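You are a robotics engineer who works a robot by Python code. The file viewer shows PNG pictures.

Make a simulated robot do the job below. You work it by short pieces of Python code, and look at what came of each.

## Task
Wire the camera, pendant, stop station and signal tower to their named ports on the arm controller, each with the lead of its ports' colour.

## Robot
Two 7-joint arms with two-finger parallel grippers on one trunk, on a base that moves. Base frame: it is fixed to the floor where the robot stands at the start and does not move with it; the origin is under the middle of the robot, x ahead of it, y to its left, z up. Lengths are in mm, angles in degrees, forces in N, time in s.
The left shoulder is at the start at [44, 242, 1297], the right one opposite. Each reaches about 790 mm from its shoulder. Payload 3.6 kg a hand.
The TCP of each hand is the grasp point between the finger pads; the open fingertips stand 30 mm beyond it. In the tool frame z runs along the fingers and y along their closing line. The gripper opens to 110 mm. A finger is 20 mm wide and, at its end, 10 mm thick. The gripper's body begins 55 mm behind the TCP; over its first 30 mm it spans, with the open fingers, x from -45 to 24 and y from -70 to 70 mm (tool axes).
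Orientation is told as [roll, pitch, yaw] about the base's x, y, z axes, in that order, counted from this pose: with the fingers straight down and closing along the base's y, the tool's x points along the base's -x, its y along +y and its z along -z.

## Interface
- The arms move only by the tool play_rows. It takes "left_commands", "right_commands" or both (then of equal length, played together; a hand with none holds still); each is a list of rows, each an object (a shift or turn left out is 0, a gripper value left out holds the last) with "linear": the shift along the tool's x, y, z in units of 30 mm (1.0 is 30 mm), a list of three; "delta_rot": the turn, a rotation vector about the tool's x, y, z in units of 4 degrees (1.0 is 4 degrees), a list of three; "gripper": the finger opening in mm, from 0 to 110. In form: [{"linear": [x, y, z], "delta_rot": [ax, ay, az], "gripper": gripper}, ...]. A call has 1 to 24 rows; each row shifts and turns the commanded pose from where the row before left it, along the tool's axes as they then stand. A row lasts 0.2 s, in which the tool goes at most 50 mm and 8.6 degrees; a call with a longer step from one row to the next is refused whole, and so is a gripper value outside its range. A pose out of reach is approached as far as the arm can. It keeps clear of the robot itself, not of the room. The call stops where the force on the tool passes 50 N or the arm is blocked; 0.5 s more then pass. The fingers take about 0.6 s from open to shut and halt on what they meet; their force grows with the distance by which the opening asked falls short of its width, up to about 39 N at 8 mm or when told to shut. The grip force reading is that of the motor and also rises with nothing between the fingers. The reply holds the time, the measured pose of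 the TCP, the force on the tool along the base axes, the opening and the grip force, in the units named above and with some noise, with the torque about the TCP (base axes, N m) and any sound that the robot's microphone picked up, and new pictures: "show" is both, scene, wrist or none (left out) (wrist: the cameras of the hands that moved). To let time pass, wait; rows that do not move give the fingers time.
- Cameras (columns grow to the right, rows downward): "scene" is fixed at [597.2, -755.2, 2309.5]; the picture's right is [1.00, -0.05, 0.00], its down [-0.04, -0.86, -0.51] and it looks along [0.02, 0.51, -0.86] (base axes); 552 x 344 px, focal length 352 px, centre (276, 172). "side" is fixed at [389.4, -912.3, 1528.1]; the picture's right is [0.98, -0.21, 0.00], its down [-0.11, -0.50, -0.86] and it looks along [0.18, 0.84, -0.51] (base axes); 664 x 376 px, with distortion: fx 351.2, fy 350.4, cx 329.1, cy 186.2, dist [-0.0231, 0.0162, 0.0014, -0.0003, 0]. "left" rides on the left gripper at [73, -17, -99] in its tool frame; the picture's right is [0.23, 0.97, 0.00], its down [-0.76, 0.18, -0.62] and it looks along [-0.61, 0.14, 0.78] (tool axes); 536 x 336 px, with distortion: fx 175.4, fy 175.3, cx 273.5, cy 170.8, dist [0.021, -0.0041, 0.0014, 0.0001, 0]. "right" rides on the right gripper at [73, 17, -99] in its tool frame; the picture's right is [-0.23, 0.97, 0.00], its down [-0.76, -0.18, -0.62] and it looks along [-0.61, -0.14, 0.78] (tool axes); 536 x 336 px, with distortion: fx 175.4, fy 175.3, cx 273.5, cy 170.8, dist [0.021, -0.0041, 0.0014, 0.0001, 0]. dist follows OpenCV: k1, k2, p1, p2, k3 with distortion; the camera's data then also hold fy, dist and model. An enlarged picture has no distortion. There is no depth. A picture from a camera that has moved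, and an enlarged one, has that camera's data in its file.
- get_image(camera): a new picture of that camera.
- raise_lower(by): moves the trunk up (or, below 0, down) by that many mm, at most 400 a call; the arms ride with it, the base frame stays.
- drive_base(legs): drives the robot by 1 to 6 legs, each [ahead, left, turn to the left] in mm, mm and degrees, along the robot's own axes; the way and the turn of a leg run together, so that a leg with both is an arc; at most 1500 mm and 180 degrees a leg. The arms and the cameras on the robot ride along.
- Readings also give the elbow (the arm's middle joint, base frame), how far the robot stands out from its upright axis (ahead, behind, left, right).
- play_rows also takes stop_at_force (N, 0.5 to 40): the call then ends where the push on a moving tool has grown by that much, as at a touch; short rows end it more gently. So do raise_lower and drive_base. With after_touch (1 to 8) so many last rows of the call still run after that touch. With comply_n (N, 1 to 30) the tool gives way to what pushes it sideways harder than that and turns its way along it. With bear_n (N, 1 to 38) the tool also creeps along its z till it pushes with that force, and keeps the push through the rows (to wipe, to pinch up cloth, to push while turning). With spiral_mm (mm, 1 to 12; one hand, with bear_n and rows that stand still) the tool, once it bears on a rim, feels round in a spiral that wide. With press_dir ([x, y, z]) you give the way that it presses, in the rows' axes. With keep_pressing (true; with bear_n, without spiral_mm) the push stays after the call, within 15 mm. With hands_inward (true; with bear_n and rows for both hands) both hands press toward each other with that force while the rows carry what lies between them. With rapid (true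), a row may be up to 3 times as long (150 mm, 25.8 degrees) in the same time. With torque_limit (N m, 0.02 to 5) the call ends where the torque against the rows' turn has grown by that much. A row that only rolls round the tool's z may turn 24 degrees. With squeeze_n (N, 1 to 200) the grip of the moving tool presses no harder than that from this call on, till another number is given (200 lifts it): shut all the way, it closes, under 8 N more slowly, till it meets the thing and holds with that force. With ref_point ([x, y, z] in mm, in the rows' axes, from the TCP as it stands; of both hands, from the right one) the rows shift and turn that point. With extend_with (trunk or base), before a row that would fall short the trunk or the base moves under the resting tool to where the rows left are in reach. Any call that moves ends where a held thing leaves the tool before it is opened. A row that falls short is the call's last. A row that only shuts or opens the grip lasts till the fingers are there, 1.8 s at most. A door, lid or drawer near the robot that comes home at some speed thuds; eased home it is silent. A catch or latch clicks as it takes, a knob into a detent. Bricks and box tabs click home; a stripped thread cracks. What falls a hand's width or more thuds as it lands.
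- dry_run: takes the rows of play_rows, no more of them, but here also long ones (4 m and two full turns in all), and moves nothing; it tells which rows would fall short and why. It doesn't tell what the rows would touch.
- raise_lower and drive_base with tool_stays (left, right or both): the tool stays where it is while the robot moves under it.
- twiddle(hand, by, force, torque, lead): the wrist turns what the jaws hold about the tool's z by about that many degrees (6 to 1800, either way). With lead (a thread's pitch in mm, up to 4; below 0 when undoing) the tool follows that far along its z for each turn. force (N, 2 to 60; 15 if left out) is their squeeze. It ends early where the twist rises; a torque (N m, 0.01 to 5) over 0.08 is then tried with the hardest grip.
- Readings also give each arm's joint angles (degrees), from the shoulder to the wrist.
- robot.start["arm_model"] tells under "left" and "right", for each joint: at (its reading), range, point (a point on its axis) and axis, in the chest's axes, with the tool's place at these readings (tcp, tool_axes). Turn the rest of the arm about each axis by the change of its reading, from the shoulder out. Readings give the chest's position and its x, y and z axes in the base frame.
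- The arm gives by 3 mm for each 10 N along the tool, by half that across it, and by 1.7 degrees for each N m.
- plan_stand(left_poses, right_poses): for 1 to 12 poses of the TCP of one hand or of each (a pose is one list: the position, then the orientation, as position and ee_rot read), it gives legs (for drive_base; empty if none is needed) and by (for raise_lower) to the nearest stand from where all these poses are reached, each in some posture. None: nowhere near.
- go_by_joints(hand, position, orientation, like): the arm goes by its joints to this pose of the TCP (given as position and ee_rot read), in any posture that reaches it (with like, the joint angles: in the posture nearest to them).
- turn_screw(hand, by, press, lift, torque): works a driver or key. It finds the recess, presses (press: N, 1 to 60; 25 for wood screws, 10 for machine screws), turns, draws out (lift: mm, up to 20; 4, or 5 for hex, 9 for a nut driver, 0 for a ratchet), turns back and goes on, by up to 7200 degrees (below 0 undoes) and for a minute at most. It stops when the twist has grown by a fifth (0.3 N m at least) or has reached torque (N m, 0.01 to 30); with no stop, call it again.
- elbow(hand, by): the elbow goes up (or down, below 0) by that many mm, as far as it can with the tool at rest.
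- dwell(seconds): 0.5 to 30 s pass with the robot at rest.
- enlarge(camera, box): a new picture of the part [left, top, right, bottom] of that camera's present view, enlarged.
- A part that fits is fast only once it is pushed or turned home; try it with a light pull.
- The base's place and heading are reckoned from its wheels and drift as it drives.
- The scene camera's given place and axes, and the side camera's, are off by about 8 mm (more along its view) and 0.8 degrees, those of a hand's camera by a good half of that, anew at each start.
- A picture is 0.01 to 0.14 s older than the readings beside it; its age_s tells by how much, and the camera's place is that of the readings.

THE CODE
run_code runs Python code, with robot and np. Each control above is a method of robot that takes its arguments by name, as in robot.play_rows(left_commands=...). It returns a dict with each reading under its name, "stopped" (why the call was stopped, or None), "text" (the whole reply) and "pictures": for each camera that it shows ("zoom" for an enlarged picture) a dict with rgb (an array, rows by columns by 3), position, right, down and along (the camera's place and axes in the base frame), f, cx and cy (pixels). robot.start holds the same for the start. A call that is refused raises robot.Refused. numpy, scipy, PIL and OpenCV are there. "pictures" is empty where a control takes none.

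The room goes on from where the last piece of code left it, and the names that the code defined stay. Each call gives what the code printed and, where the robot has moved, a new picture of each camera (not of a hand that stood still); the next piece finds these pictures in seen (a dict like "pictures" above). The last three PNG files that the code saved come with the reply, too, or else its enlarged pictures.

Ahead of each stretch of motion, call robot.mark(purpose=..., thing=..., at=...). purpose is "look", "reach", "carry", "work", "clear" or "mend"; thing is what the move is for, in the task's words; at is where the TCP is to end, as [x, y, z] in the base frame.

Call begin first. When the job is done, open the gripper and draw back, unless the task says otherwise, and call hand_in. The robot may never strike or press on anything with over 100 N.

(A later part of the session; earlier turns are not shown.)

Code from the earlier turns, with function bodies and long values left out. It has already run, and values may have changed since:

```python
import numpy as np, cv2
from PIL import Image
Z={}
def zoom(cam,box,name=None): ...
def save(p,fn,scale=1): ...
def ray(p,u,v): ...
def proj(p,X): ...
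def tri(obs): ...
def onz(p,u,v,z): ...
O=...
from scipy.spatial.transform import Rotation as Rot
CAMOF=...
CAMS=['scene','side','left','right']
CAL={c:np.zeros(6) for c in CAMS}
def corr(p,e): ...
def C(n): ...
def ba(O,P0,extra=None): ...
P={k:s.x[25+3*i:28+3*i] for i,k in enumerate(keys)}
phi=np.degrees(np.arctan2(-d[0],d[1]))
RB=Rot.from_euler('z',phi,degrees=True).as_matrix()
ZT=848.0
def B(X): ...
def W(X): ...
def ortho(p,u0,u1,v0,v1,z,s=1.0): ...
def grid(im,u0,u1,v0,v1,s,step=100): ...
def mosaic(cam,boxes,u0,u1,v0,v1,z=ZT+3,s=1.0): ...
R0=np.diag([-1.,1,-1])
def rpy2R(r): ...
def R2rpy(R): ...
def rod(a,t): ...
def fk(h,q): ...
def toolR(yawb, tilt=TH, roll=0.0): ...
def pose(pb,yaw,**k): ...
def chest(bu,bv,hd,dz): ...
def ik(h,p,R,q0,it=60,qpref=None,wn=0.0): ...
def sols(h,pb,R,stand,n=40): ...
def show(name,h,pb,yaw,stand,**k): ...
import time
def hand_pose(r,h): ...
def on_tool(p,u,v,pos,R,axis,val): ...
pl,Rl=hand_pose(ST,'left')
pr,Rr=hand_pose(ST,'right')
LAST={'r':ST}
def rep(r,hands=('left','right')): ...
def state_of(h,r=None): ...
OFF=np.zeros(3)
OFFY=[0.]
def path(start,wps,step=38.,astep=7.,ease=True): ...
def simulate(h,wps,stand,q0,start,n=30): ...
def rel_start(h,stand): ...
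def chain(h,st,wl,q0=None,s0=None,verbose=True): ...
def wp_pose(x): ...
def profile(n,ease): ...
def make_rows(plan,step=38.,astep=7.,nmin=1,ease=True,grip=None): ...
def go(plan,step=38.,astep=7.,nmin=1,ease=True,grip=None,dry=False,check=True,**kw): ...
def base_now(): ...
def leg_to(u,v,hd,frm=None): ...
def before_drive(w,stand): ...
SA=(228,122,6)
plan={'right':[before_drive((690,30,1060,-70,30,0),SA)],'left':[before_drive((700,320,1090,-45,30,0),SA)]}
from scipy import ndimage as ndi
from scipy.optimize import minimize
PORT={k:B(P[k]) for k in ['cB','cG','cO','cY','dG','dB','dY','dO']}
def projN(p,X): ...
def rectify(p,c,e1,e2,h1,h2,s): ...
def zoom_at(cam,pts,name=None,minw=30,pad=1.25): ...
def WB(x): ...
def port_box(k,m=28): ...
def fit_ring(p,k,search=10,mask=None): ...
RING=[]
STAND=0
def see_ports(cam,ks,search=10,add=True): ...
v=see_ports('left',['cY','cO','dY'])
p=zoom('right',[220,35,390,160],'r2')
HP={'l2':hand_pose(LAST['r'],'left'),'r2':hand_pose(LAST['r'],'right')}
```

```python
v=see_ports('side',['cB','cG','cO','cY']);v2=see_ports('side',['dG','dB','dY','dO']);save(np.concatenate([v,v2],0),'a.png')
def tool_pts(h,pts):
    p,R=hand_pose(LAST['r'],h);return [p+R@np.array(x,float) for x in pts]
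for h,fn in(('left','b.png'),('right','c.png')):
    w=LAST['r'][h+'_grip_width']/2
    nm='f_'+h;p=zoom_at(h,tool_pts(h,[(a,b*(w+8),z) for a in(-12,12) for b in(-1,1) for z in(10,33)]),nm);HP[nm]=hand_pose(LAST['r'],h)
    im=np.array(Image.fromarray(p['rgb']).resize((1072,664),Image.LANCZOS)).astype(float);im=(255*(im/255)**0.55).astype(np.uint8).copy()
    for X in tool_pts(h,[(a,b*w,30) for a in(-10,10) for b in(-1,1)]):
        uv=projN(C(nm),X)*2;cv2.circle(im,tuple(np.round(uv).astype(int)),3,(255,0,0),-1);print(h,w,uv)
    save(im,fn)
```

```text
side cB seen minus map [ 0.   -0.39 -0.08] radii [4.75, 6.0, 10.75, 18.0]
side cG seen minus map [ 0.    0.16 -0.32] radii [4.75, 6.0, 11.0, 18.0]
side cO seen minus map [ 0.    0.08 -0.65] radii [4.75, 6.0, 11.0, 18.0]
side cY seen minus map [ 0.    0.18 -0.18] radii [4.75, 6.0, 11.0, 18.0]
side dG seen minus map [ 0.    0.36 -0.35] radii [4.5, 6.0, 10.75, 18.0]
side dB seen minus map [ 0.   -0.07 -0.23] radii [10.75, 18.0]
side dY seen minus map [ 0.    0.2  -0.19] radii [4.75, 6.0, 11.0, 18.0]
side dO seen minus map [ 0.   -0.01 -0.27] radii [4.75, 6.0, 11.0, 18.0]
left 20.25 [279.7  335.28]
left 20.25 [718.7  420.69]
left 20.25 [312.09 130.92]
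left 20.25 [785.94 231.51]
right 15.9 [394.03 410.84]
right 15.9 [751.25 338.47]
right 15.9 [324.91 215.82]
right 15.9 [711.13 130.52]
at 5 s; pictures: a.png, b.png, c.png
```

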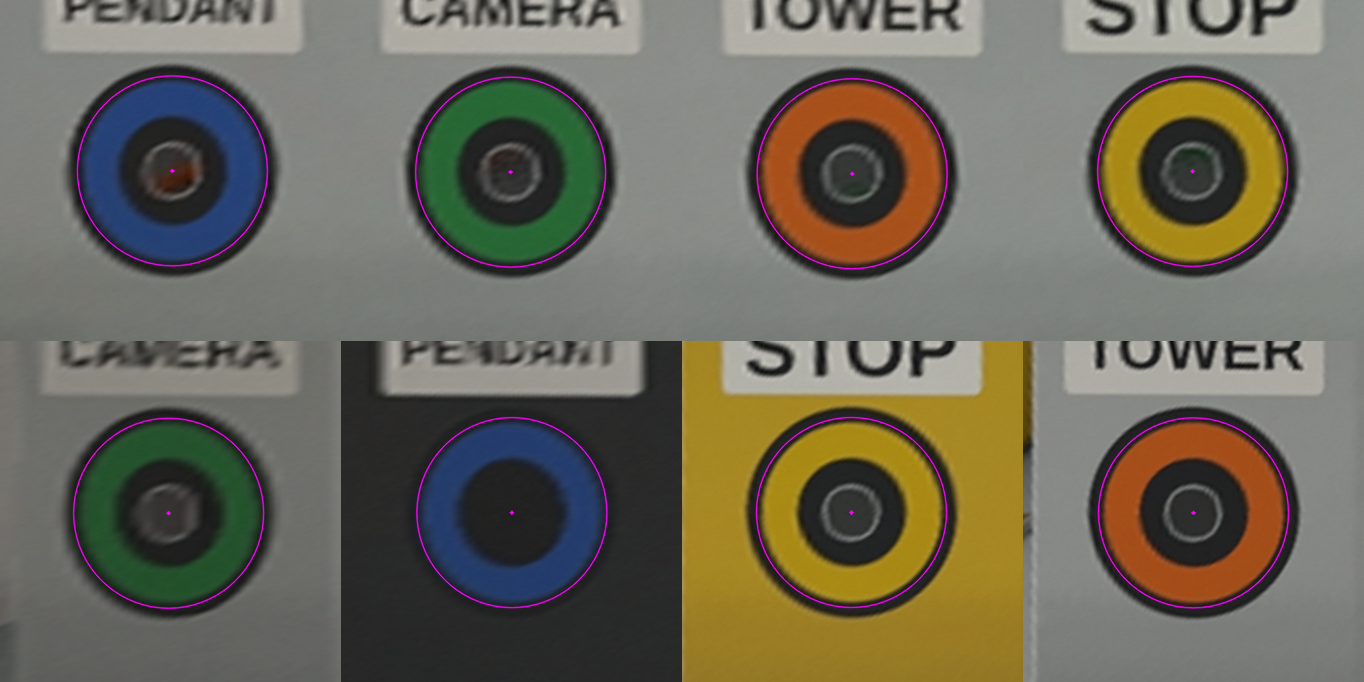

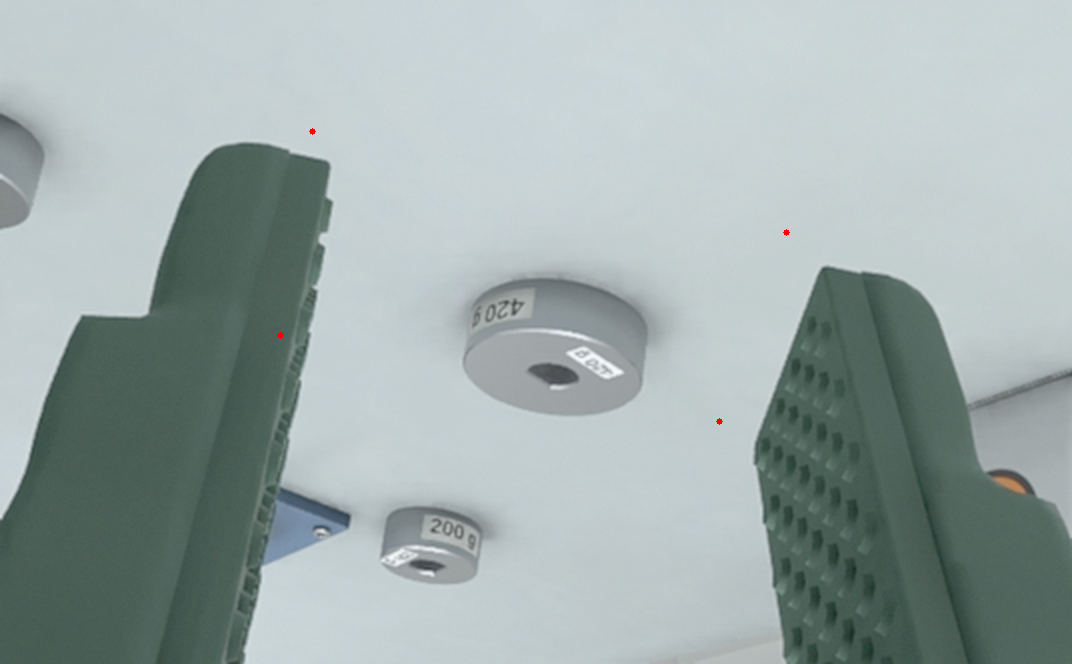

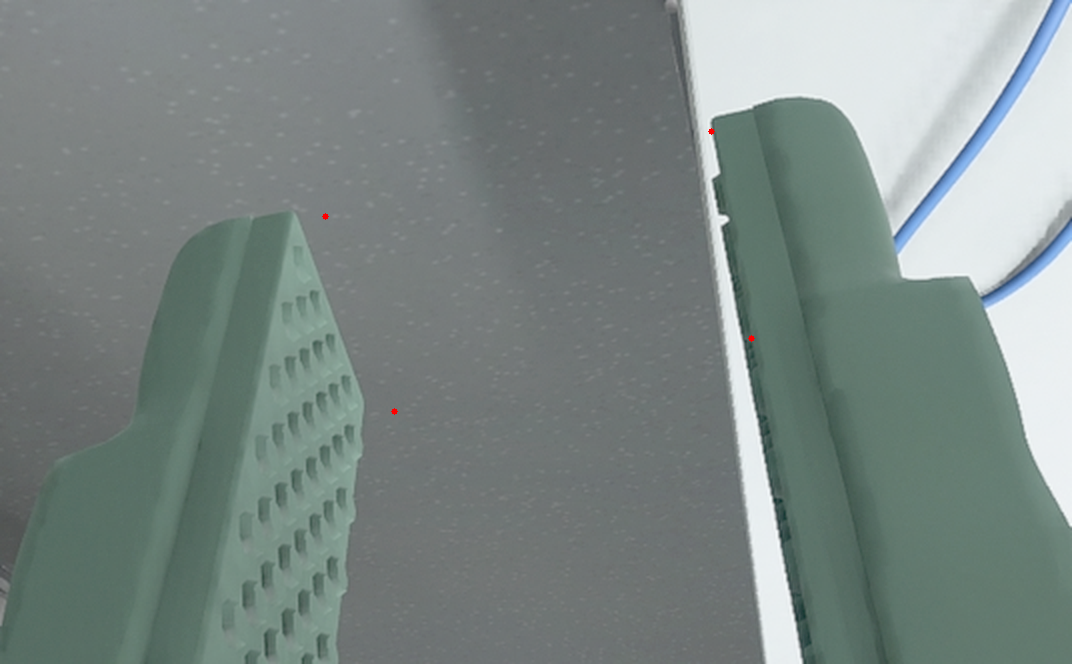

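```python
PIV=np.array([800.,200,0])
SOFF={0:np.zeros(3)}   # per stand: du, dv, dyaw of the map in the wheel-reckoned frame
def rz(a): return Rot.from_euler('z',a,degrees=True).as_matrix()
def WB(x,so=None):
    so=SOFF[STAND] if so is None else so
    return (((np.array(x,float)-PIV)@rz(so[2]).T)+PIV+[so[0],so[1],0])@RB.T
def BW(X,so=None):
    so=SOFF[STAND] if so is None else so
    return (np.array(X,float)@RB-PIV-[so[0],so[1],0])@rz(so[2])+PIV
def state_of(h,r=None):
    r=r or LAST['r'];p,R=hand_pose(r,h)
    a=Rot.from_matrix(RB.T@R@R0.T).as_euler('ZXY',degrees=True)
    return np.array(list(BW(p))+[a[0]-SOFF[STAND][2],-a[2],a[1]])
def wp_pose(x): return WB(x[:3]),toolR(x[3]+SOFF[STAND][2],x[4],x[5])
def base_now():
    x,y,hd=LAST['r']['robot x, y, heading'];b=BW([x,y,0]);return np.array([b[0],b[1],hd-phi-SOFF[STAND][2]])
def rep(r,hands=('left','right')):
    LAST['r']=r
    print('t',r['time'],'stopped:',r['stopped'])
    for h in hands:
        print(' ',h,np.round(state_of(h,r),1),'F',np.round(B(r[h+'_force']),1),'w',r[h+'_grip_width'],'gf',r[h+'_gripper_force'],'\n      q',np.round(r[h+'_joint angles']).astype(int).tolist(),'elb',np.round(BW(r[h+'_elbow'])))
    print('  base',np.round(base_now(),1),'chest',np.round(BW(r['chest position'])),'out',r.get('stands out'))
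    known=('time:','left_','right_','trunk travel','robot x','stands out','chest ','left joints allow','right joints allow','at ')
    for l in r['text'].split('\n'):
        if not l.startswith(known): print('  >>',l)
HP['l1']=(pl,Rl);HP['r1']=(pr,Rr)
FING=[('f_left',40.5,1,-1,330,162),('f_left',40.5,1,1,824,265),('f_left',40.5,-1,1,755,452),
('f_right',31.8,1,-1,294,210),('f_right',31.8,-1,-1,364,403),('f_right',31.8,1,1,713,118),
('l1',110,1,-1,230,155),('l1',110,-1,-1,230,257),('l1',110,1,1,866,291),('l1',110,-1,1,821,372),('r1',110.2,1,1,207,227),('r1',110.2,-1,1,206,326)]
O['g1tip'].append(('l2',808,199));O['g2tip'].append(('l2',841,243));O['g1end'].append(('l2',941,148));O['g2end'].append(('l2',968,196))
O['stop_fr_bot'].append(('l2',762,354));O['stop_fr_top'].append(('l2',768,492));O['stop_fl_top'].append(('l2',905,466))
O['b1tip'].append(('r2',721,347));O['b2tip'].append(('r2',820,351));O['b1end'].append(('r2',667,447));O['b2end'].append(('r2',749,449))
O['w150']=[('r2',829,173),('l2',149,311),('legs2',826,395),('legs',672,457)];O['w270']=[('l2',469,160),('c2',354,524),('legs2',768,236),('legs',953,408)]
O['w420']=[('l2',419,393),('legs2',968,311),('legs',821,566),('f_left',553,374)]
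CAMOF.update(legs='right',legs2='side')
PB={k:B(v) for k,v in P.items()};PB.update(w150=np.array([555,-334,866.]),w270=np.array([612,-84,866.]),w420=np.array([743,-280,866.]))
STANDOF={}
from scipy.sparse import lil_matrix
FP=np.array([0.6,10,30.])
def ba2(verbose=True):
    global ZT,FP
    obs=[(n,STANDOF.get(n,0),k,u/2,v/2,1.0 if k in PORT else 1.6) for k in O for n,u,v in O[k]]
    obs+=[(n,s,k,u,v,max(0.5,0.25*Z[n]['f']/np.linalg.norm(Z[n]['position']-WB(PB[k],SOFF[s])))) for n,s,k,u,v in RING]
    keys=list(O);names=sorted({o[0] for o in obs}|{f[0] for f in FING})
    grp={n:(CAMOF[n],)+tuple(np.round(Z[n]['position']/8)) for n in names}
    G=sorted({g for g in grp.values() if g[0] in('left','right')});S=sorted(s for s in SOFF if s)
    blocks=[('cal',c,CAL[c]) for c in CAMS]+[('zt',0,[ZT]),('fp',0,FP)]+[('g',g,np.zeros(6)) for g in G]+[('s',s,SOFF[s]) for s in S]+[('p',k,PB[k]) for k in keys]
    idx={};x0=[]
    for a,b,v in blocks: idx[a,b]=np.arange(len(x0),len(x0)+len(v));x0+=list(v)
    x0=np.array(x0,float);pk=list(PORT)
    def f(x,dep=None):
        r=[]
        def add(v,*ks):
            v=np.atleast_1d(v)
            if dep is not None: dep.append((len(r),len(v),np.concatenate([idx[k] for k in ks if k in idx])))
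            r.extend(v)
        cc={n:corr(Z[n],x[idx['cal',CAMOF[n]]]+(x[idx['g',grp[n]]] if('g',grp[n]) in idx else 0)) for n in names}
        for n,s,k,u,v,sg in obs:
            so=x[idx['s',s]] if s and CAMOF[n] in('left','right') else np.zeros(3)
            add((projN(cc[n],WB(x[idx['p',k]],so))-[u,v])/sg,('cal',CAMOF[n]),('g',grp[n]),('s',s),('p',k))
        fp=x[idx['fp',0]]
        for n,w,a,b,u,v in FING:
            p,R=HP[n];c=corr(Z[n],x[idx['cal',CAMOF[n]]])
            add((projN(c,p+R@[a*fp[1],b*(w/2+fp[0]),fp[2]])-[u/2,v/2])/max(0.8,Z[n]['f']/147*0.2),('cal',CAMOF[n]),('fp',0))
        add((fp-[0.6,10,30])/[0.4,0.4,0.5],('fp',0))
        for c in CAMS:
            s=(6,0.6) if c in('scene','side') else (3.,0.35)
            add(x[idx['cal',c]]/np.repeat(s,3),('cal',c))
        for g in G: add(x[idx['g',g]]/np.repeat((0.4,0.1),3),('g',g))
        for s in S: add(x[idx['s',s]]/[20,20,2],('s',s))
        zt=x[idx['zt',0]][0]
        for k in keys:
            if k.endswith('tip') or k.endswith('end'): add((x[idx['p',k]][2]-zt-8.7)/0.8,('p',k),('zt',0))
            if k.endswith('_bot'): add((x[idx['p',k]][2]-zt)/1.5,('p',k),('zt',0))
        for k in pk:
            if k!='cO': add((x[idx['p',k]][2]-x[idx['p','cO']][2])/0.15,('p',k),('p','cO'))
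        a,b=x[idx['p','dG']],x[idx['p','dO']]
        for k in pk[:4]+['dB','dY']:
            c=x[idx['p',k]];add((c[0]-(a[0]+(b[0]-a[0])*(c[1]-a[1])/(b[1]-a[1])))/0.3,('p',k),('p','dG'),('p','dO'))
        return np.array(r)
    dep=[];r0=f(x0,dep);Sp=lil_matrix((len(r0),len(x0)),dtype=int)
    for i,n,cols in dep:
        for j in range(n): Sp[i+j,cols]=1
    from scipy.optimize._numdiff import approx_derivative,group_columns
    gr=group_columns(Sp.tocsc());x=x0.copy()
    for it in range(8):
        r=f(x);J=approx_derivative(f,x,sparsity=(Sp.tocsc(),gr),method='2-point',abs_step=1e-4).toarray()
        w=(1+(r/1.5)**2)**-0.25;H=(J*w[:,None]).T@(J*w[:,None]);dx=-np.linalg.solve(H,(J*w[:,None]).T@(r*w));x+=dx
        if np.abs(dx).max()<0.02: break
    sdv=np.sqrt(np.diag(np.linalg.inv(H)));r=f(x)
    for c in CAMS: CAL[c]=x[idx['cal',c]]
    ZT=float(x[idx['zt',0]][0]);FP=x[idx['fp',0]]
    for s in S: SOFF[s]=x[idx['s',s]]
    for k in keys: PB[k]=x[idx['p',k]]
    for k in pk: PORT[k]=PB[k]
    print('rms',round(float(np.sqrt(np.mean(r**2))),2),'table %.1f +- %.1f'%(ZT,sdv[idx['zt',0]][0]),'port z %.1f'%PORT['cO'][2],'fp',FP)
    for s in S[-2:]: print('stand',s,SOFF[s],'+-',sdv[idx['s',s]])
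    if verbose:
        for c in CAMS: print(c,CAL[c],'+-',sdv[idx['cal',c]])
        for k in pk: print(k,PORT[k],end='; ')
        print()
    bad=[(o[0],o[2],np.round(r[2*i:2*i+2],1).tolist()) for i,o in enumerate(obs) if np.abs(r[2*i:2*i+2]).max()>2.5];print('outliers',bad)
def fit_ring(p,k,search=10,so=None):
    s=0.2;h=34;c=WB(PORT[k],so);e1=WB(PORT[k]+[0,-1,0],so)-c;e2=np.array([0,0,-1.])
    im=rectify(p,c,e1,e2,h,h,s);I=ndi.gaussian_filter(im.astype(np.float32),(1.5,1.5,0));n=im.shape[0]//2
    rr=np.arange(2,22,0.25);aa=np.radians(np.arange(0,360,4))
    def pol(x):
        X=n+(x[0]+rr[:,None]*np.cos(aa))/s;Y=n+(x[1]+rr[:,None]*np.sin(aa))/s
        return cv2.remap(I,X.astype(np.float32),Y.astype(np.float32),cv2.INTER_LINEAR)
    def cost(x):
        Q=pol(x);m=np.median(Q,axis=1,keepdims=True);e=np.linalg.norm(Q-m,axis=-1)
        return np.mean(np.minimum(e,45))-0.6*np.mean(np.linalg.norm(m-m.mean(0),axis=-1))
    g=np.arange(-search,search+.1,1.0);x0=min(((a,b) for a in g for b in g),key=cost)
    x=minimize(cost,x0,method='Nelder-Mead',options=dict(xatol=0.01,fatol=1e-4,initial_simplex=[x0,(x0[0]+.6,x0[1]),(x0[0],x0[1]+.6)])).x
    prof=np.median(pol(x),axis=1);gr=np.linalg.norm(np.gradient(prof,axis=0),axis=-1)
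    pk=[round(float(rr[i]),2) for i in range(1,len(rr)-1) if gr[i]>gr[i-1] and gr[i]>=gr[i+1] and gr[i]>0.25*gr.max()]
    X=c+x[0]*e1+x[1]*e2
    vis=im.copy();cc=(int(round((n+x[0]/s)*8)),int(round((n+x[1]/s)*8)))
    cv2.circle(vis,cc,int(18/s*8),(255,0,255),1,cv2.LINE_AA,3);cv2.circle(vis,cc,12,(255,0,255),-1,cv2.LINE_AA,3)
    return X,projN(p,X),pk,vis
def see_ports(cam,ks,search=10,add=True):
    vs=[]
    for k in ks:
        nm='%s_%s_%d'%(cam,k,len(Z));zoom_at(cam,port_box(k,24+search),nm);STANDOF[nm]=STAND
        X,uv,pk,vis=fit_ring(C(nm),k,search);vs.append(vis)
        print(cam,k,'seen minus map',BW(X)-PORT[k],'radii',pk)
        if add: RING.append((nm,STAND,k,uv[0],uv[1]))
    return np.concatenate(vs,1)
t=time.time();ba2();print(time.time()-t)
for k in PB:
    if k not in PORT: print(k,PB[k],end='; ')
```

```text
rms 0.49 table 847.4 +- 1.6 port z 898.1 fp [ 0.89  9.72 29.72]
scene [-0.34 -3.99  4.29 -0.22 -0.5  -0.22] +- [4.74 4.64 4.51 0.15 0.17 0.15]
side [ 2.44 -4.36  1.02  0.03  0.04 -0.42] +- [2.77 2.79 3.65 0.1  0.12 0.16]
left [-1.86 -2.62 -0.58  0.01  0.26 -0.15] +- [0.5  0.48 0.68 0.13 0.17 0.1 ]
right [ 1.09 -0.9   6.89  0.41 -0.12  0.22] +- [0.38 0.52 0.81 0.16 0.15 0.12]
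cB [868.66 321.89 898.09]; cG [868.69 251.9  898.09]; cO [868.79 181.97 898.1 ]; cY [868.76 111.89 898.07]; dG [868.62 646.53 898.11]; dB [868.67 496.81 898.11]; dY [868.9  -53.32 898.12]; dO [ 868.87 -203.81  898.09]; 
outliers []
1.8016655445098877
o1tip [540.67 129.49 855.91]; o2tip [570.92 102.94 855.92]; o1end [578.12 171.48 856.29]; o2end [608.11 145.44 856.07]; g1tip [750.59   2.21 855.89]; g2tip [790.81  -1.42 855.98]; g1end [755.7   57.   856.46]; g2end [795.71  53.95 856.12]; y1tip [819.84 570.6  855.89]; y2tip [795.55 536.11 855.88]; y1end [773.74 598.82 856.12]; y2end [752.02 568.5  856.07]; b1tip [ 541.24 -413.99  856.15]; b2tip [ 581.51 -428.05  856.16]; b1end [ 526.89 -467.77  856.29]; b2end [ 564.37 -480.92  856.35]; w330 [574.19 339.65 868.82]; ctl_fr_bot [873.14  70.52 847.66]; ctl_fr_top [ 869.21   65.69 1017.29]; ctl_fl_top [ 870.11  366.9  1015.5 ]; ctl_br_top [ 991.01   66.76 1017.36]; stop_fr_bot [871.81 -88.79 848.26]; stop_fr_top [869.99 -89.03 945.91]; stop_fl_top [872.37 -14.69 945.67]; stop_btn [905.28 -55.93 974.78]; tow_fr_bot [ 873.05 -236.36  847.72]; tow_fr_top [ 870.25 -237.39  946.86]; tow_fl_top [ 870.6  -169.77  946.42]; tow_top [ 903.6  -203.92 1094.01]; pend_corner_fr [874.65 427.41 945.49]; pend_corner_fl [869.43 567.08 957.63]; w150 [ 555.5  -335.53  867.53]; w270 [611.67 -84.63 868.72]; w420 [ 741.5  -282.78  867.56];
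at 5 s; pictures: none, as the robot has not moved
```

```python
def drive(*stands,**kw):
    global STAND
    legs=[];frm=None
    for s in stands: legs.append(leg_to(*s,frm=frm));frm=s
    print('legs',legs)
    r=robot.drive_base(legs=legs,**kw)
    SOFF[STAND+1]=SOFF[STAND].copy();STAND+=1
    rep(r);return r
robot.mark(purpose='reach',thing='green lead',at=WB([754,40,882]).round().tolist())
r=drive(SA)
```

```text
legs [[222.6, 132.4, 17.75]]
t 9.3 stopped: None
  left [ 704.8  317.4 1088.2  -45.1   30.2   -0.3] F [-0.4 -0.4 -0.2] w 40.5 gf 0.1 
      q [117, 52, -88, 117, 121, -82, 40] elb [ 472.  618. 1202.]
  right [ 692.8   27.4 1059.9  -70.3   30.     0.1] F [ 0.2  0.2 -1.2] w 31.8 gf 0.1 
      q [138, 16, -118, 108, -110, 115, -64] elb [ 598. -148. 1321.]
  base [234.1 120.5   5.8] chest [ 297.  127. 1149.] out [530.0, 317.0, 534.0, 370.0]
at 9 s; pictures: scene, right, left, side
```

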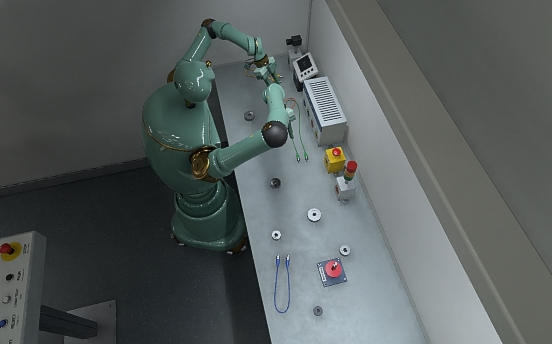

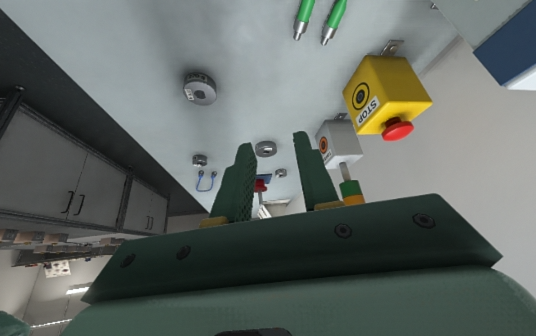

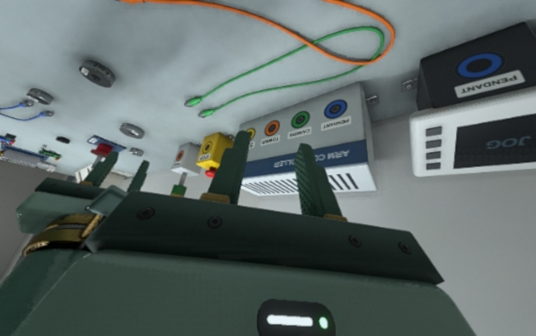

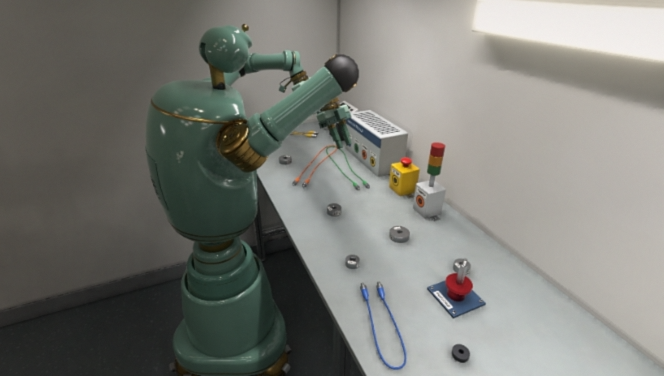

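```python
v=see_ports('left',['dB','cB','cG','cO'],search=12);v2=see_ports('right',['dY','dO'],search=12)
v3=see_ports('left',['dY'],search=12,add=False)
save(np.concatenate([v,np.concatenate([v2,v3,v3*0],1)],0),'a.png')
ba2()
```

```text
left dB seen minus map [ 0.   -6.46  3.36] radii [10.75, 17.75]
left cB seen minus map [ 0.   -5.28  3.  ] radii [4.75, 5.75, 10.75, 17.75, 21.0]
left cG seen minus map [ 0.   -5.07  2.78] radii [4.75, 5.75, 10.75, 17.75, 21.0]
left cO seen minus map [ 0.   -4.88  2.67] radii [4.75, 5.75, 10.75, 18.0, 21.0]
right dY seen minus map [ 0.   -7.86  0.81] radii [4.75, 5.75, 10.75, 18.0, 21.0]
right dO seen minus map [ 0.   -8.7   0.32] radii [4.75, 5.75, 11.0, 18.0, 21.25]
left dY seen minus map [ 0.   -5.18  2.06] radii [4.75, 5.75, 10.75, 18.0, 21.0]
rms 0.49 table 848.1 +- 1.3 port z 899.0 fp [ 0.96  9.74 29.68]
stand 1 [ 0.86 -6.53 -0.16] +- [1.23 1.42 0.15]
scene [-0.12 -2.53  3.59 -0.15 -0.5  -0.2 ] +- [4.73 4.49 4.23 0.15 0.17 0.15]
side [ 2.86 -4.24  0.71  0.07  0.03 -0.41] +- [2.72 2.71 3.45 0.09 0.12 0.16]
left [-1.73 -2.68 -0.85 -0.03  0.21 -0.12] +- [0.47 0.45 0.68 0.12 0.16 0.09]
right [ 0.95 -0.83  6.32  0.4  -0.08  0.26] +- [0.36 0.48 0.81 0.13 0.14 0.12]
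cB [869.15 322.17 899.03]; cG [869.08 251.93 899.04]; cO [869.1  181.78 899.05]; cY [869.04 111.72 899.02]; dG [869.29 647.28 899.06]; dB [869.27 497.43 899.04]; dY [869.08 -53.58 899.07]; dO [ 868.98 -204.1   899.03]; 
outliers []
at 9 s; pictures: a.png
```

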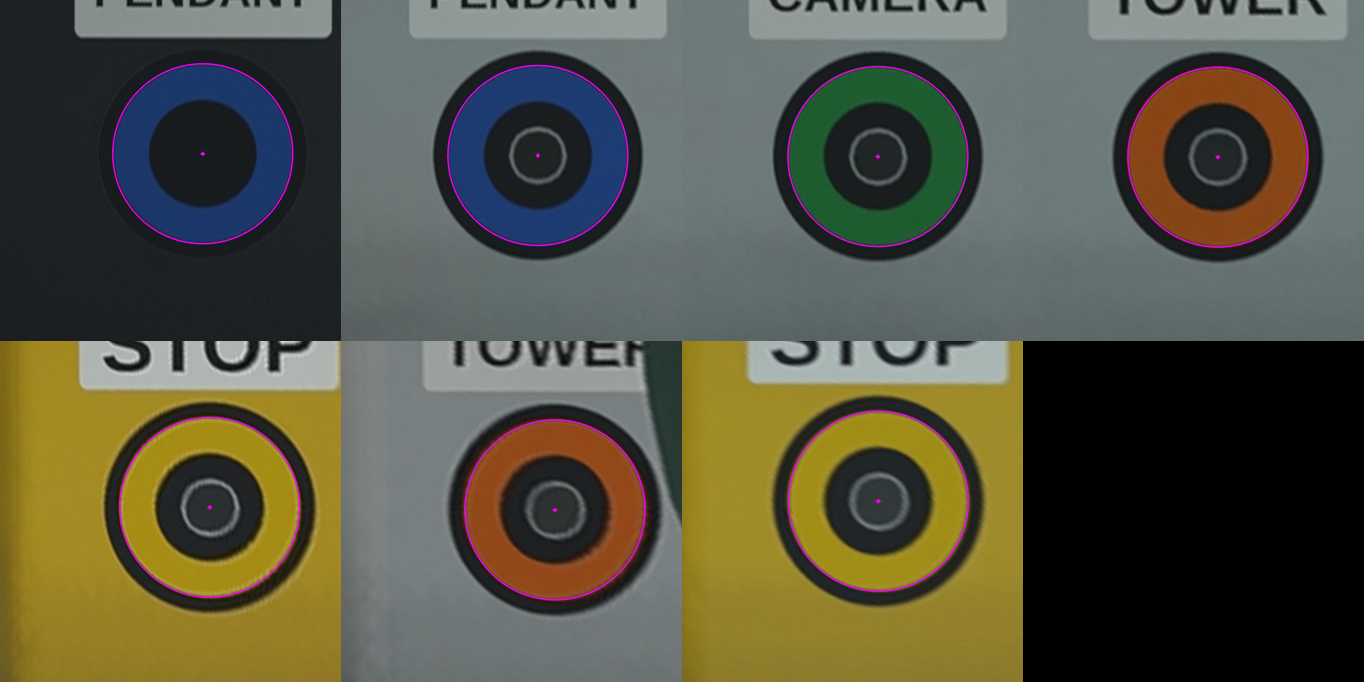

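```python
SG=46.;HG=32.0
PROF=[(0,4.0),(0.7,4.5),(11,4.5),(11,9),(23,9),(23,8),(41,8),(47,4.9),(55,3.4)]
def dirv(yaw,pitch=0.): return np.array([np.cos(np.radians(yaw))*np.cos(np.radians(pitch)),np.sin(np.radians(yaw))*np.cos(np.radians(pitch)),np.sin(np.radians(pitch))])
def grasp_wp(tip,yaw,back=0.,up=0.,dyaw=0.):
    g=np.array(tip,float)-33*dirv(yaw);d=dirv(yaw+dyaw);p=g-(SG-33+back*0.5)*d
    return (p[0],p[1],ZT+HG+back*0.866+up,yaw+dyaw,30,0)
def plug_of(k):
    d=PB[k+'tip']-PB[k+'end'];return PB[k+'tip'].copy(),float(np.degrees(np.arctan2(d[1],d[0])))
def circ(tipW,dW,s,r,n=28):
    a=np.cross(dW,[0,0,1.]);a/=np.linalg.norm(a);b=np.cross(dW,a);t=np.linspace(0,2*np.pi,n,endpoint=False)
    return tipW-s*dW+r*(np.cos(t)[:,None]*a+np.sin(t)[:,None]*b)
def render(p,tipW,dW,shape,sc=2):
    lab=np.zeros((shape[0]*sc,shape[1]*sc),np.uint8)
    segs=[(1,(0.4,4.5),(11,4.5)),(2,(11,9),(23,9)),(3,(23,8),(41,8)),(3,(41,8),(47,4.9)),(3,(47,4.9),(55,3.4))]
    sc_cam=(tipW-p['position'])@dW
    segs.sort(key=lambda g:-abs((g[1][0]+g[2][0])/2-sc_cam) if not g[1][0]<=sc_cam<=g[2][0] else 0)
    for l,a,b in segs:
        uv=(projN(p,np.concatenate([circ(tipW,dW,*a),circ(tipW,dW,*b)]))*sc-.5)*16
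        cv2.fillConvexPoly(lab,cv2.convexHull(np.round(uv).astype(np.int32)),l,8,4)
    return lab
HUE={'g':(65,18),'b':(110,14),'y':(24,8),'o':(11,7)}
def cmask(rgb,c):
    hsv=cv2.cvtColor(cv2.GaussianBlur(rgb.astype(np.uint8),(0,0),0.8),cv2.COLOR_RGB2HSV).astype(float)
    return ((np.abs(hsv[...,0]-HUE[c][0])<HUE[c][1])&(hsv[...,1]>(125 if c!='g' else 120))&(hsv[...,2]>(45 if c=='g' else 30))).astype(np.float32)
def overlay(p,tipW,dW,gamma=0.7):
    H,Wd=p['rgb'].shape[:2];im=np.array(Image.fromarray(p['rgb']).resize((Wd*2,H*2),Image.LANCZOS)).astype(float);im=(255*(im/255)**gamma).astype(np.uint8)
    lab=render(p,tipW,dW,(H,Wd));e=(cv2.morphologyEx(lab,cv2.MORPH_GRADIENT,np.ones((2,2)))>0);im[e]=(255,0,255);return im
def fit_plug(cam,tip,yaw,c,search=6,fn='a.png',pad=14):
    tip=np.array(tip,float);tip[2]=ZT+8.7;d=dirv(yaw);n=dirv(yaw+90)
    nm='%s_plug_%d'%(cam,len(Z));zoom_at(cam,[WB(tip-a*d+b*n) for a in(-pad,55+pad) for b in(-pad-8,pad+8)],nm,pad=1.05);STANDOF[nm]=STAND
    p=C(nm);so=None if cam in('left','right') else np.zeros(3)
    M=cv2.resize(cmask(p['rgb'],c),None,fx=2,fy=2);sh=p['rgb'].shape
    def geo(x):
        dd=dirv(yaw+x[2]);t=tip-33*d+x[0]*d+x[1]*n+33*dd;return t,WB(t,so),WB(t+dd,so)-WB(t,so)
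    def cost(x):
        _,tW,dW=geo(x);lab=render(p,tW,dW,sh);b=lab==3;m=(lab==2)|(lab==1)
        return -((2*M[b]-1).sum()-1.0*M[m].sum())/1e4
    g=np.arange(-search,search+.1,2.0);x0=min(((a,b,0) for a in g for b in g),key=cost)
    for _ in range(2): x0=minimize(cost,x0,method='Nelder-Mead',options=dict(xatol=0.03,fatol=1e-4,initial_simplex=np.array(x0)+np.array([[0,0,0],[1.5,0,0],[0,1.5,0],[0,0,4]]))).x
    t,tW,dW=geo(x0);b=render(p,tW,dW,sh)==3
    print(cam,'plug tip',t,'yaw %.1f'%(yaw+x0[2]),'shift',x0,'cover %.2f'%M[b].mean())
    if fn: save(overlay(p,tW,dW),fn)
    return t,yaw+x0[2]
g1,y1=plug_of('g1');g2,y2=plug_of('g2');print(g1,y1,g2,y2)
robot.mark(purpose='reach',thing='green lead, first plug',at=WB(grasp_wp(g1,y1)[:3]).round().tolist())
r=go({'right':[grasp_wp(g1,y1,back=45)]},grip={'right':32})
g1,y1=fit_plug('right',g1,y1,'g')
g2b,y2b=fit_plug('right',g2,y2,'g',fn='b.png')
```

```text
[750.92   2.21 856.62] -95.34221565059505 [791.15  -1.45 856.72] -95.09032878754645
rows 5
t 11.3 stopped: None
  right [757.6  70.7 921.4 -95.2  30.1   0.2] F [ 0.6  1.1 -0.1] w 31.8 gf 0.0 
      q [115, 4, -124, 77, -111, 112, -50] elb [ 649.  -70. 1208.]
  base [233.3 125.4   5.9] chest [ 296.  133. 1149.] out [589.0, 317.0, 534.0, 310.0]
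right plug tip [751.97   0.23 856.83] yaw -95.7 shift [ 1.88  1.41 -0.32] cover 0.71
right plug tip [792.94  -3.29 856.83] yaw -95.1 shift [1.68 1.94 0.02] cover 0.76
at 11 s; pictures: scene, right, side, a.png, b.png
```

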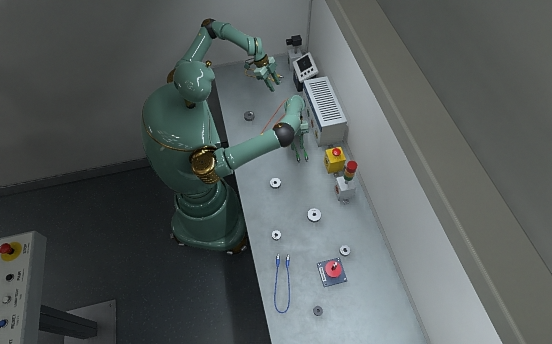

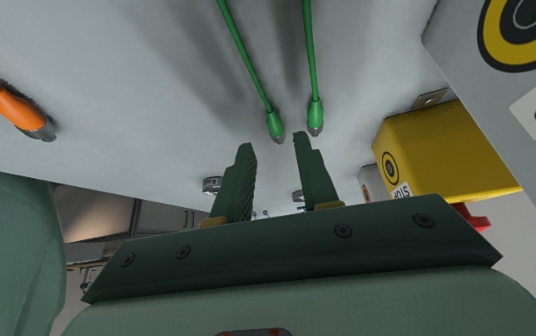

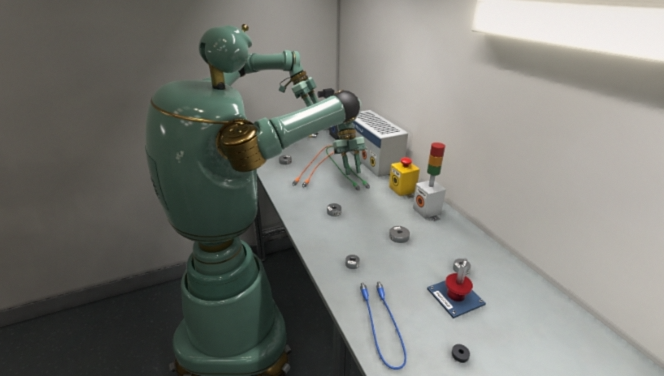

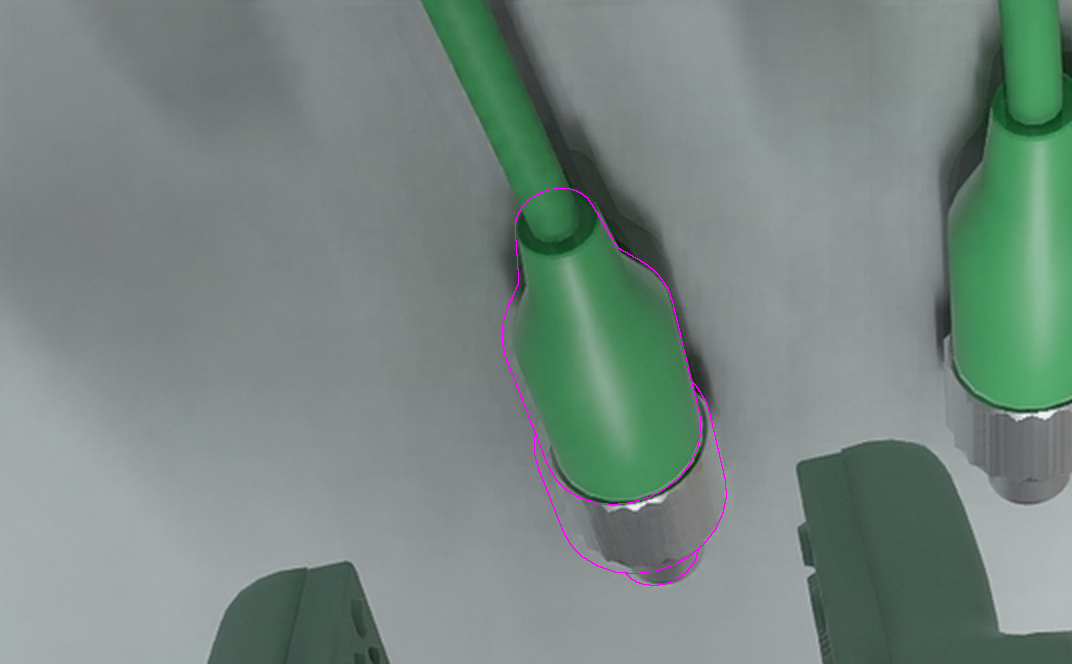

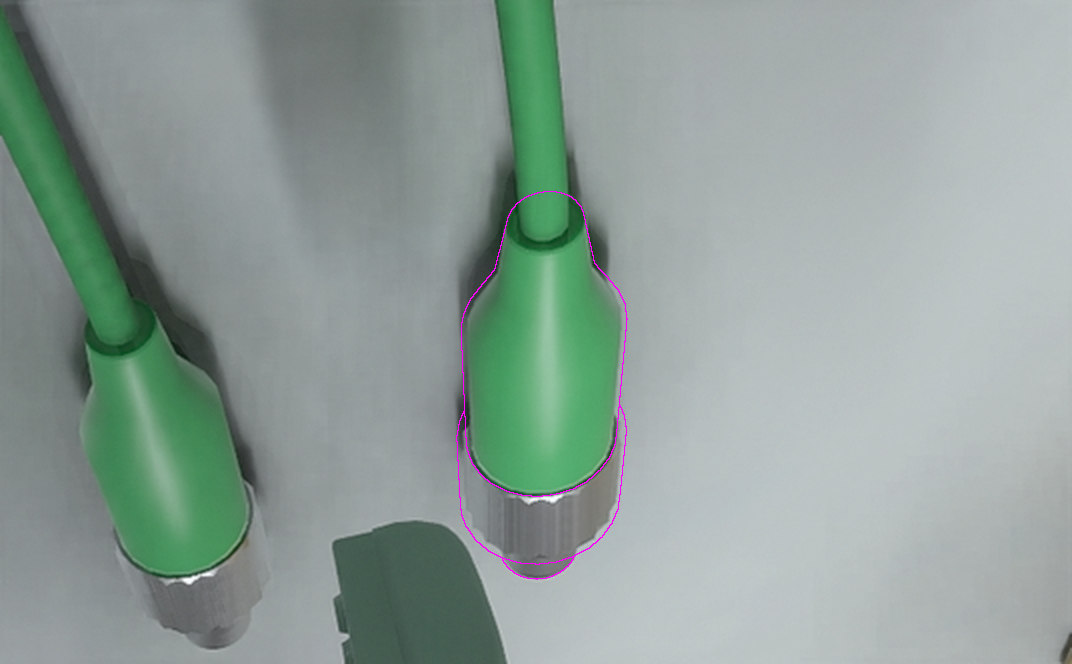

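```python
ns=[n for n in Z if n.startswith('right_plug_')][-2:]
O['g1end'].append((ns[0],556,222));O['g2end'].append((ns[1],545,221))
v=see_ports('right',['dY'],search=5);save(v,'a.png')
ba2()
print(PB['g1end'],PB['g2end'])
g1,y1=fit_plug('right',g1,y1,'g',fn=None)
print(grasp_wp(g1,y1))
```

```text
right dY seen minus map [-0.    2.19  1.48] radii [4.75, 5.75, 10.75, 17.75, 20.75]
rms 0.49 table 848.4 +- 1.0 port z 899.2 fp [ 0.92  9.74 29.7 ]
stand 1 [ 1.36 -7.19 -0.08] +- [1.2  1.2  0.13]
scene [-0.15 -1.8   3.7  -0.13 -0.49 -0.18] +- [4.72 4.24 3.98 0.14 0.17 0.14]
side [ 3.1  -4.01  1.08  0.09  0.03 -0.39] +- [2.62 2.45 3.33 0.09 0.12 0.15]
left [-1.69 -2.84 -0.66 -0.08  0.19 -0.1 ] +- [0.44 0.43 0.65 0.11 0.15 0.09]
right [ 0.84 -0.97  6.6   0.37 -0.04  0.29] +- [0.35 0.47 0.76 0.13 0.13 0.11]
cB [869.43 322.11 899.16]; cG [869.29 251.79 899.18]; cO [869.24 181.53 899.19]; cY [869.16 111.49 899.16]; dG [869.78 647.43 899.2 ]; dB [869.65 497.42 899.19]; dY [869.1  -53.75 899.2 ]; dO [ 868.86 -204.43  899.2 ]; 
outliers []
[756.74  56.64 857.38] [796.67  53.31 857.3 ]
right plug tip [751.04   1.41 857.07] yaw -96.1 shift [-1.08 -0.76 -0.49] cover 0.72
(np.float64(755.9610395635418), np.float64(47.14743802960585), 880.3701799760344, np.float64(-96.1426869088311), 30, 0)
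at 11 s; pictures: a.png
```

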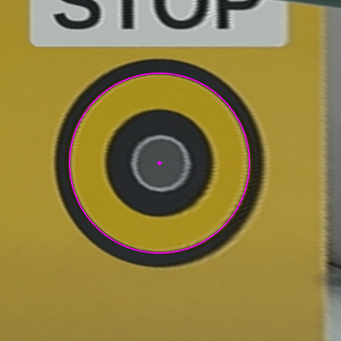

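```python
def grip(h,w,n=1,**kw):
    r=robot.play_rows(**{h+'_commands':[{'gripper':w}]*n},**kw);rep(r,[h]);return r
y1=-95.5
r=go({'right':[grasp_wp(g1,y1,up=0.3)]},step=12,stop_at_force=4)
if not r['stopped']:
    r=grip('right',0)
```

```text
rows 5
t 14.0 stopped: stopped in row 5 (right hand): the force on the tool changed by as much as was asked; the commanded pose now lies on the row's line, as far along as the tool got
  right [754.6  49.1 882.4 -95.6  30.1  -0.3] F [-0.1 -0.3 -1. ] w 31.8 gf 0.2 
      q [111, 6, -125, 79, -112, 108, -47] elb [ 650.  -83. 1184.]
  base [232.7 126.8   5.8] chest [ 296.  134. 1149.] out [588.0, 317.0, 534.0, 326.0]
  >> stopped in row 5 (right hand): the force on the tool changed by as much as was asked; the commanded pose now lies on the row's line, as far along as the tool got
at 14 s; pictures: scene, right, side
```

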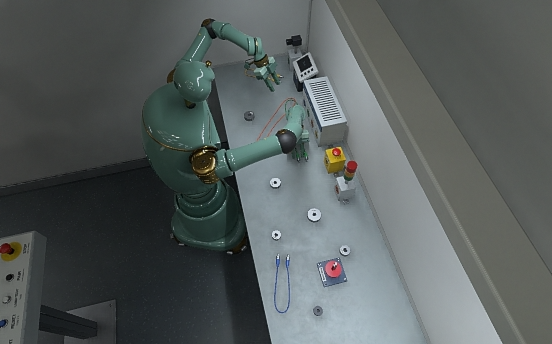

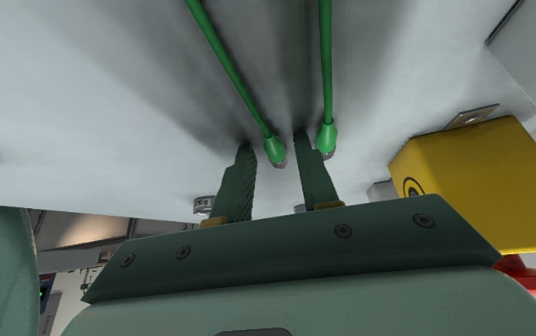

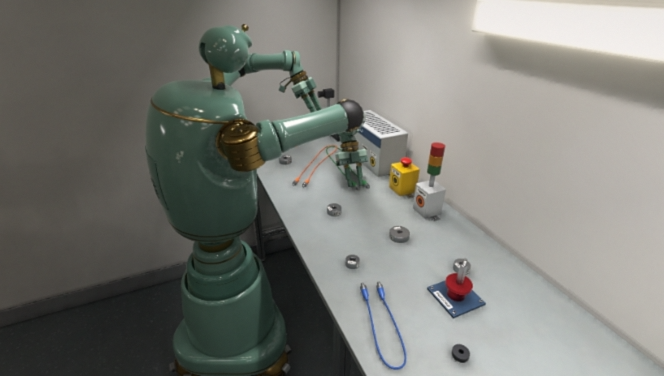

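```python
import inspect
ZPRIOR=(850.2,0.4)
def ba2(verbose=True):
    global ZT,FP
    obs=[(n,STANDOF.get(n,0),k,u/2,v/2,1.0 if k in PORT else 1.6) for k in O for n,u,v in O[k]]
    obs+=[(n,s,k,u,v,max(0.5,0.25*Z[n]['f']/np.linalg.norm(Z[n]['position']-WB(PB[k],SOFF[s])))) for n,s,k,u,v in RING]
    keys=list(O);names=sorted({o[0] for o in obs}|{f[0] for f in FING})
    grp={n:(CAMOF[n],)+tuple(np.round(Z[n]['position']/8)) for n in names}
    G=sorted({g for g in grp.values() if g[0] in('left','right')});S=sorted(s for s in SOFF if s)
    blocks=[('cal',c,CAL[c]) for c in CAMS]+[('zt',0,[ZT]),('fp',0,FP)]+[('g',g,np.zeros(6)) for g in G]+[('s',s,SOFF[s]) for s in S]+[('p',k,PB[k]) for k in keys]
    idx={};x0=[]
    for a,b,v in blocks: idx[a,b]=np.arange(len(x0),len(x0)+len(v));x0+=list(v)
    x0=np.array(x0,float);pk=list(PORT);xs=x0.copy()
    def f(x,dep=None):
        r=[]
        def add(v,*ks):
            v=np.atleast_1d(v)
            if dep is not None: dep.append((len(r),len(v),np.concatenate([idx[k] for k in ks if k in idx])))
            r.extend(v)
        cc={n:corr(Z[n],x[idx['cal',CAMOF[n]]]+(x[idx['g',grp[n]]] if('g',grp[n]) in idx else 0)) for n in names}
        for n,s,k,u,v,sg in obs:
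            so=x[idx['s',s]] if s and CAMOF[n] in('left','right') else np.zeros(3)
            add((projN(cc[n],WB(x[idx['p',k]],so))-[u,v])/sg,('cal',CAMOF[n]),('g',grp[n]),('s',s),('p',k))
        fp=x[idx['fp',0]]
        for n,w,a,b,u,v in FING:
            p,R=HP[n];c=corr(Z[n],x[idx['cal',CAMOF[n]]])
            add((projN(c,p+R@[a*fp[1],b*(w/2+fp[0]),fp[2]])-[u/2,v/2])/max(0.8,Z[n]['f']/147*0.2),('cal',CAMOF[n]),('fp',0))
        add((fp-[0.6,10,30])/[0.4,0.4,0.5],('fp',0))
        for c in CAMS:
            s=(6,0.6) if c in('scene','side') else (3.,0.35)
            add(x[idx['cal',c]]/np.repeat(s,3),('cal',c))
        for g in G: add(x[idx['g',g]]/np.repeat((0.4,0.12),3),('g',g))
        for s in S: add((x[idx['s',s]]-xs[idx['s',s]])/[15,15,1],('s',s))
        zt=x[idx['zt',0]][0];add((zt-ZPRIOR[0])/ZPRIOR[1],('zt',0))
        for k in keys:
            if k.endswith('tip') or k.endswith('end'): add((x[idx['p',k]][2]-zt-8.7)/0.8,('p',k),('zt',0))
            if k.endswith('_bot'): add((x[idx['p',k]][2]-zt)/1.5,('p',k),('zt',0))
        for k in pk:
            if k!='cO': add((x[idx['p',k]][2]-x[idx['p','cO']][2])/0.15,('p',k),('p','cO'))
        a,b=x[idx['p','dG']],x[idx['p','dO']]
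        for k in pk[:4]+['dB','dY']:
            c=x[idx['p',k]];add((c[0]-(a[0]+(b[0]-a[0])*(c[1]-a[1])/(b[1]-a[1])))/0.3,('p',k),('p','dG'),('p','dO'))
        for k1,k2 in(('cB','cG'),('cG','cO'),('cO','cY')): add((x[idx['p',k1]][1]-x[idx['p',k2]][1]-70)/0.12,('p',k1),('p',k2))
        return np.array(r)
    dep=[];r0=f(x0,dep);Sp=lil_matrix((len(r0),len(x0)),dtype=int)
    for i,n,cols in dep:
        for j in range(n): Sp[i+j,cols]=1
    from scipy.optimize._numdiff import approx_derivative,group_columns
    gr=group_columns(Sp.tocsc());x=x0.copy()
    for it in range(8):
        r=f(x);J=approx_derivative(f,x,sparsity=(Sp.tocsc(),gr),method='2-point',abs_step=1e-4).toarray()
        w=(1+(r/1.5)**2)**-0.25;H=(J*w[:,None]).T@(J*w[:,None]);dx=-np.linalg.solve(H,(J*w[:,None]).T@(r*w));x+=dx
        if np.abs(dx).max()<0.03: break
    sdv=np.sqrt(np.diag(np.linalg.inv(H)));r=f(x)
    for c in CAMS: CAL[c]=x[idx['cal',c]]
    ZT=float(x[idx['zt',0]][0]);FP=x[idx['fp',0]]
    for s in S: SOFF[s]=x[idx['s',s]]
    for k in keys: PB[k]=x[idx['p',k]]
    for k in pk: PORT[k]=PB[k]
    print('rms',round(float(np.sqrt(np.mean(r**2))),2),'table %.1f +- %.1f'%(ZT,sdv[idx['zt',0]][0]),'port z %.1f'%PORT['cO'][2],'fp',FP)
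    for s in S[-1:]: print('stand',s,SOFF[s],'+-',sdv[idx['s',s]])
    if verbose:
        for c in CAMS[2:]: print(c,CAL[c],'+-',sdv[idx['cal',c]])
        for k in pk: print(k,PORT[k],end='; ')
        print()
    bad=[(o[0],o[2],np.round(r[2*i:2*i+2],1).tolist()) for i,o in enumerate(obs) if np.abs(r[2*i:2*i+2]).max()>2.5];print('outliers',bad)
ba2()
g1,y1=fit_plug('right',g1,y1,'g')
print(grasp_wp(g1,y1),state_of('right'))
```

```text
rms 0.49 table 850.0 +- 0.4 port z 900.4 fp [ 0.94  9.75 29.35]
stand 1 [ 1.43 -6.58 -0.05] +- [1.02 1.13 0.14]
left [-1.78 -2.7  -0.99 -0.12  0.22 -0.08] +- [0.42 0.46 0.61 0.12 0.15 0.09]
right [ 0.72 -0.81  6.12  0.33  0.01  0.31] +- [0.37 0.49 0.74 0.13 0.14 0.12]
cB [868.79 321.78 900.38]; cG [868.68 251.74 900.39]; cO [868.65 181.72 900.4 ]; cY [868.57 111.74 900.37]; dG [869.11 646.36 900.42]; dB [869.   496.67 900.41]; dY [868.49 -53.2  900.41]; dO [ 868.32 -203.49  900.4 ]; 
outliers []
right plug tip [750.85   2.81 858.67] yaw -96.8 shift [-1.37  0.43 -1.3 ] cover 0.67
(np.float64(756.2975653603221), np.float64(48.48877448067841), 881.9693159513185, np.float64(-96.80231927063363), 30, 0) [754.44  48.51 882.4  -95.65  30.1   -0.26]
at 14 s; pictures: a.png
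```

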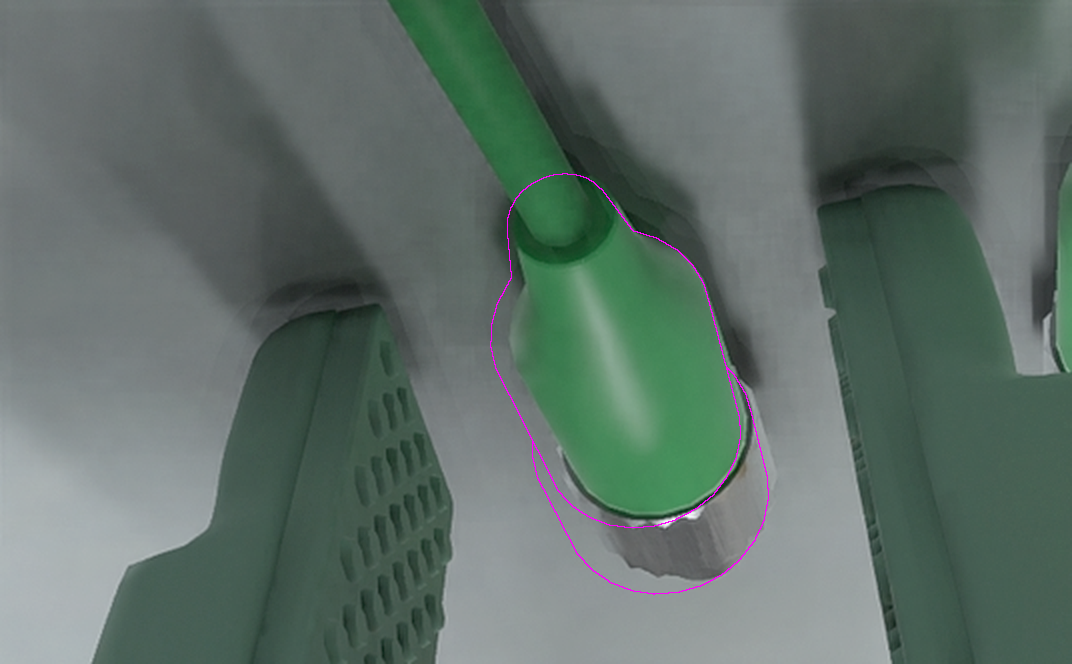

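```python
r=grip('right',0)
p=zoom_at('right',tool_pts('right',[(a,b,z) for a in(-35,30) for b in(-18,18) for z in(20,45)]),'h1',pad=1.0);save(p,'a.png',2)
```

```text
t 14.8 stopped: None
  right [754.6  48.4 882.4 -95.4  30.2  -0.3] F [ 1.  -0.3  0.7] w 14.4 gf 38.8 
      q [111, 6, -125, 79, -112, 108, -47] elb [ 650.  -83. 1184.]
  base [232.6 126.5   5.8] chest [ 296.  134. 1149.] out [588.0, 317.0, 534.0, 326.0]
at 15 s; pictures: scene, right, side, a.png
```

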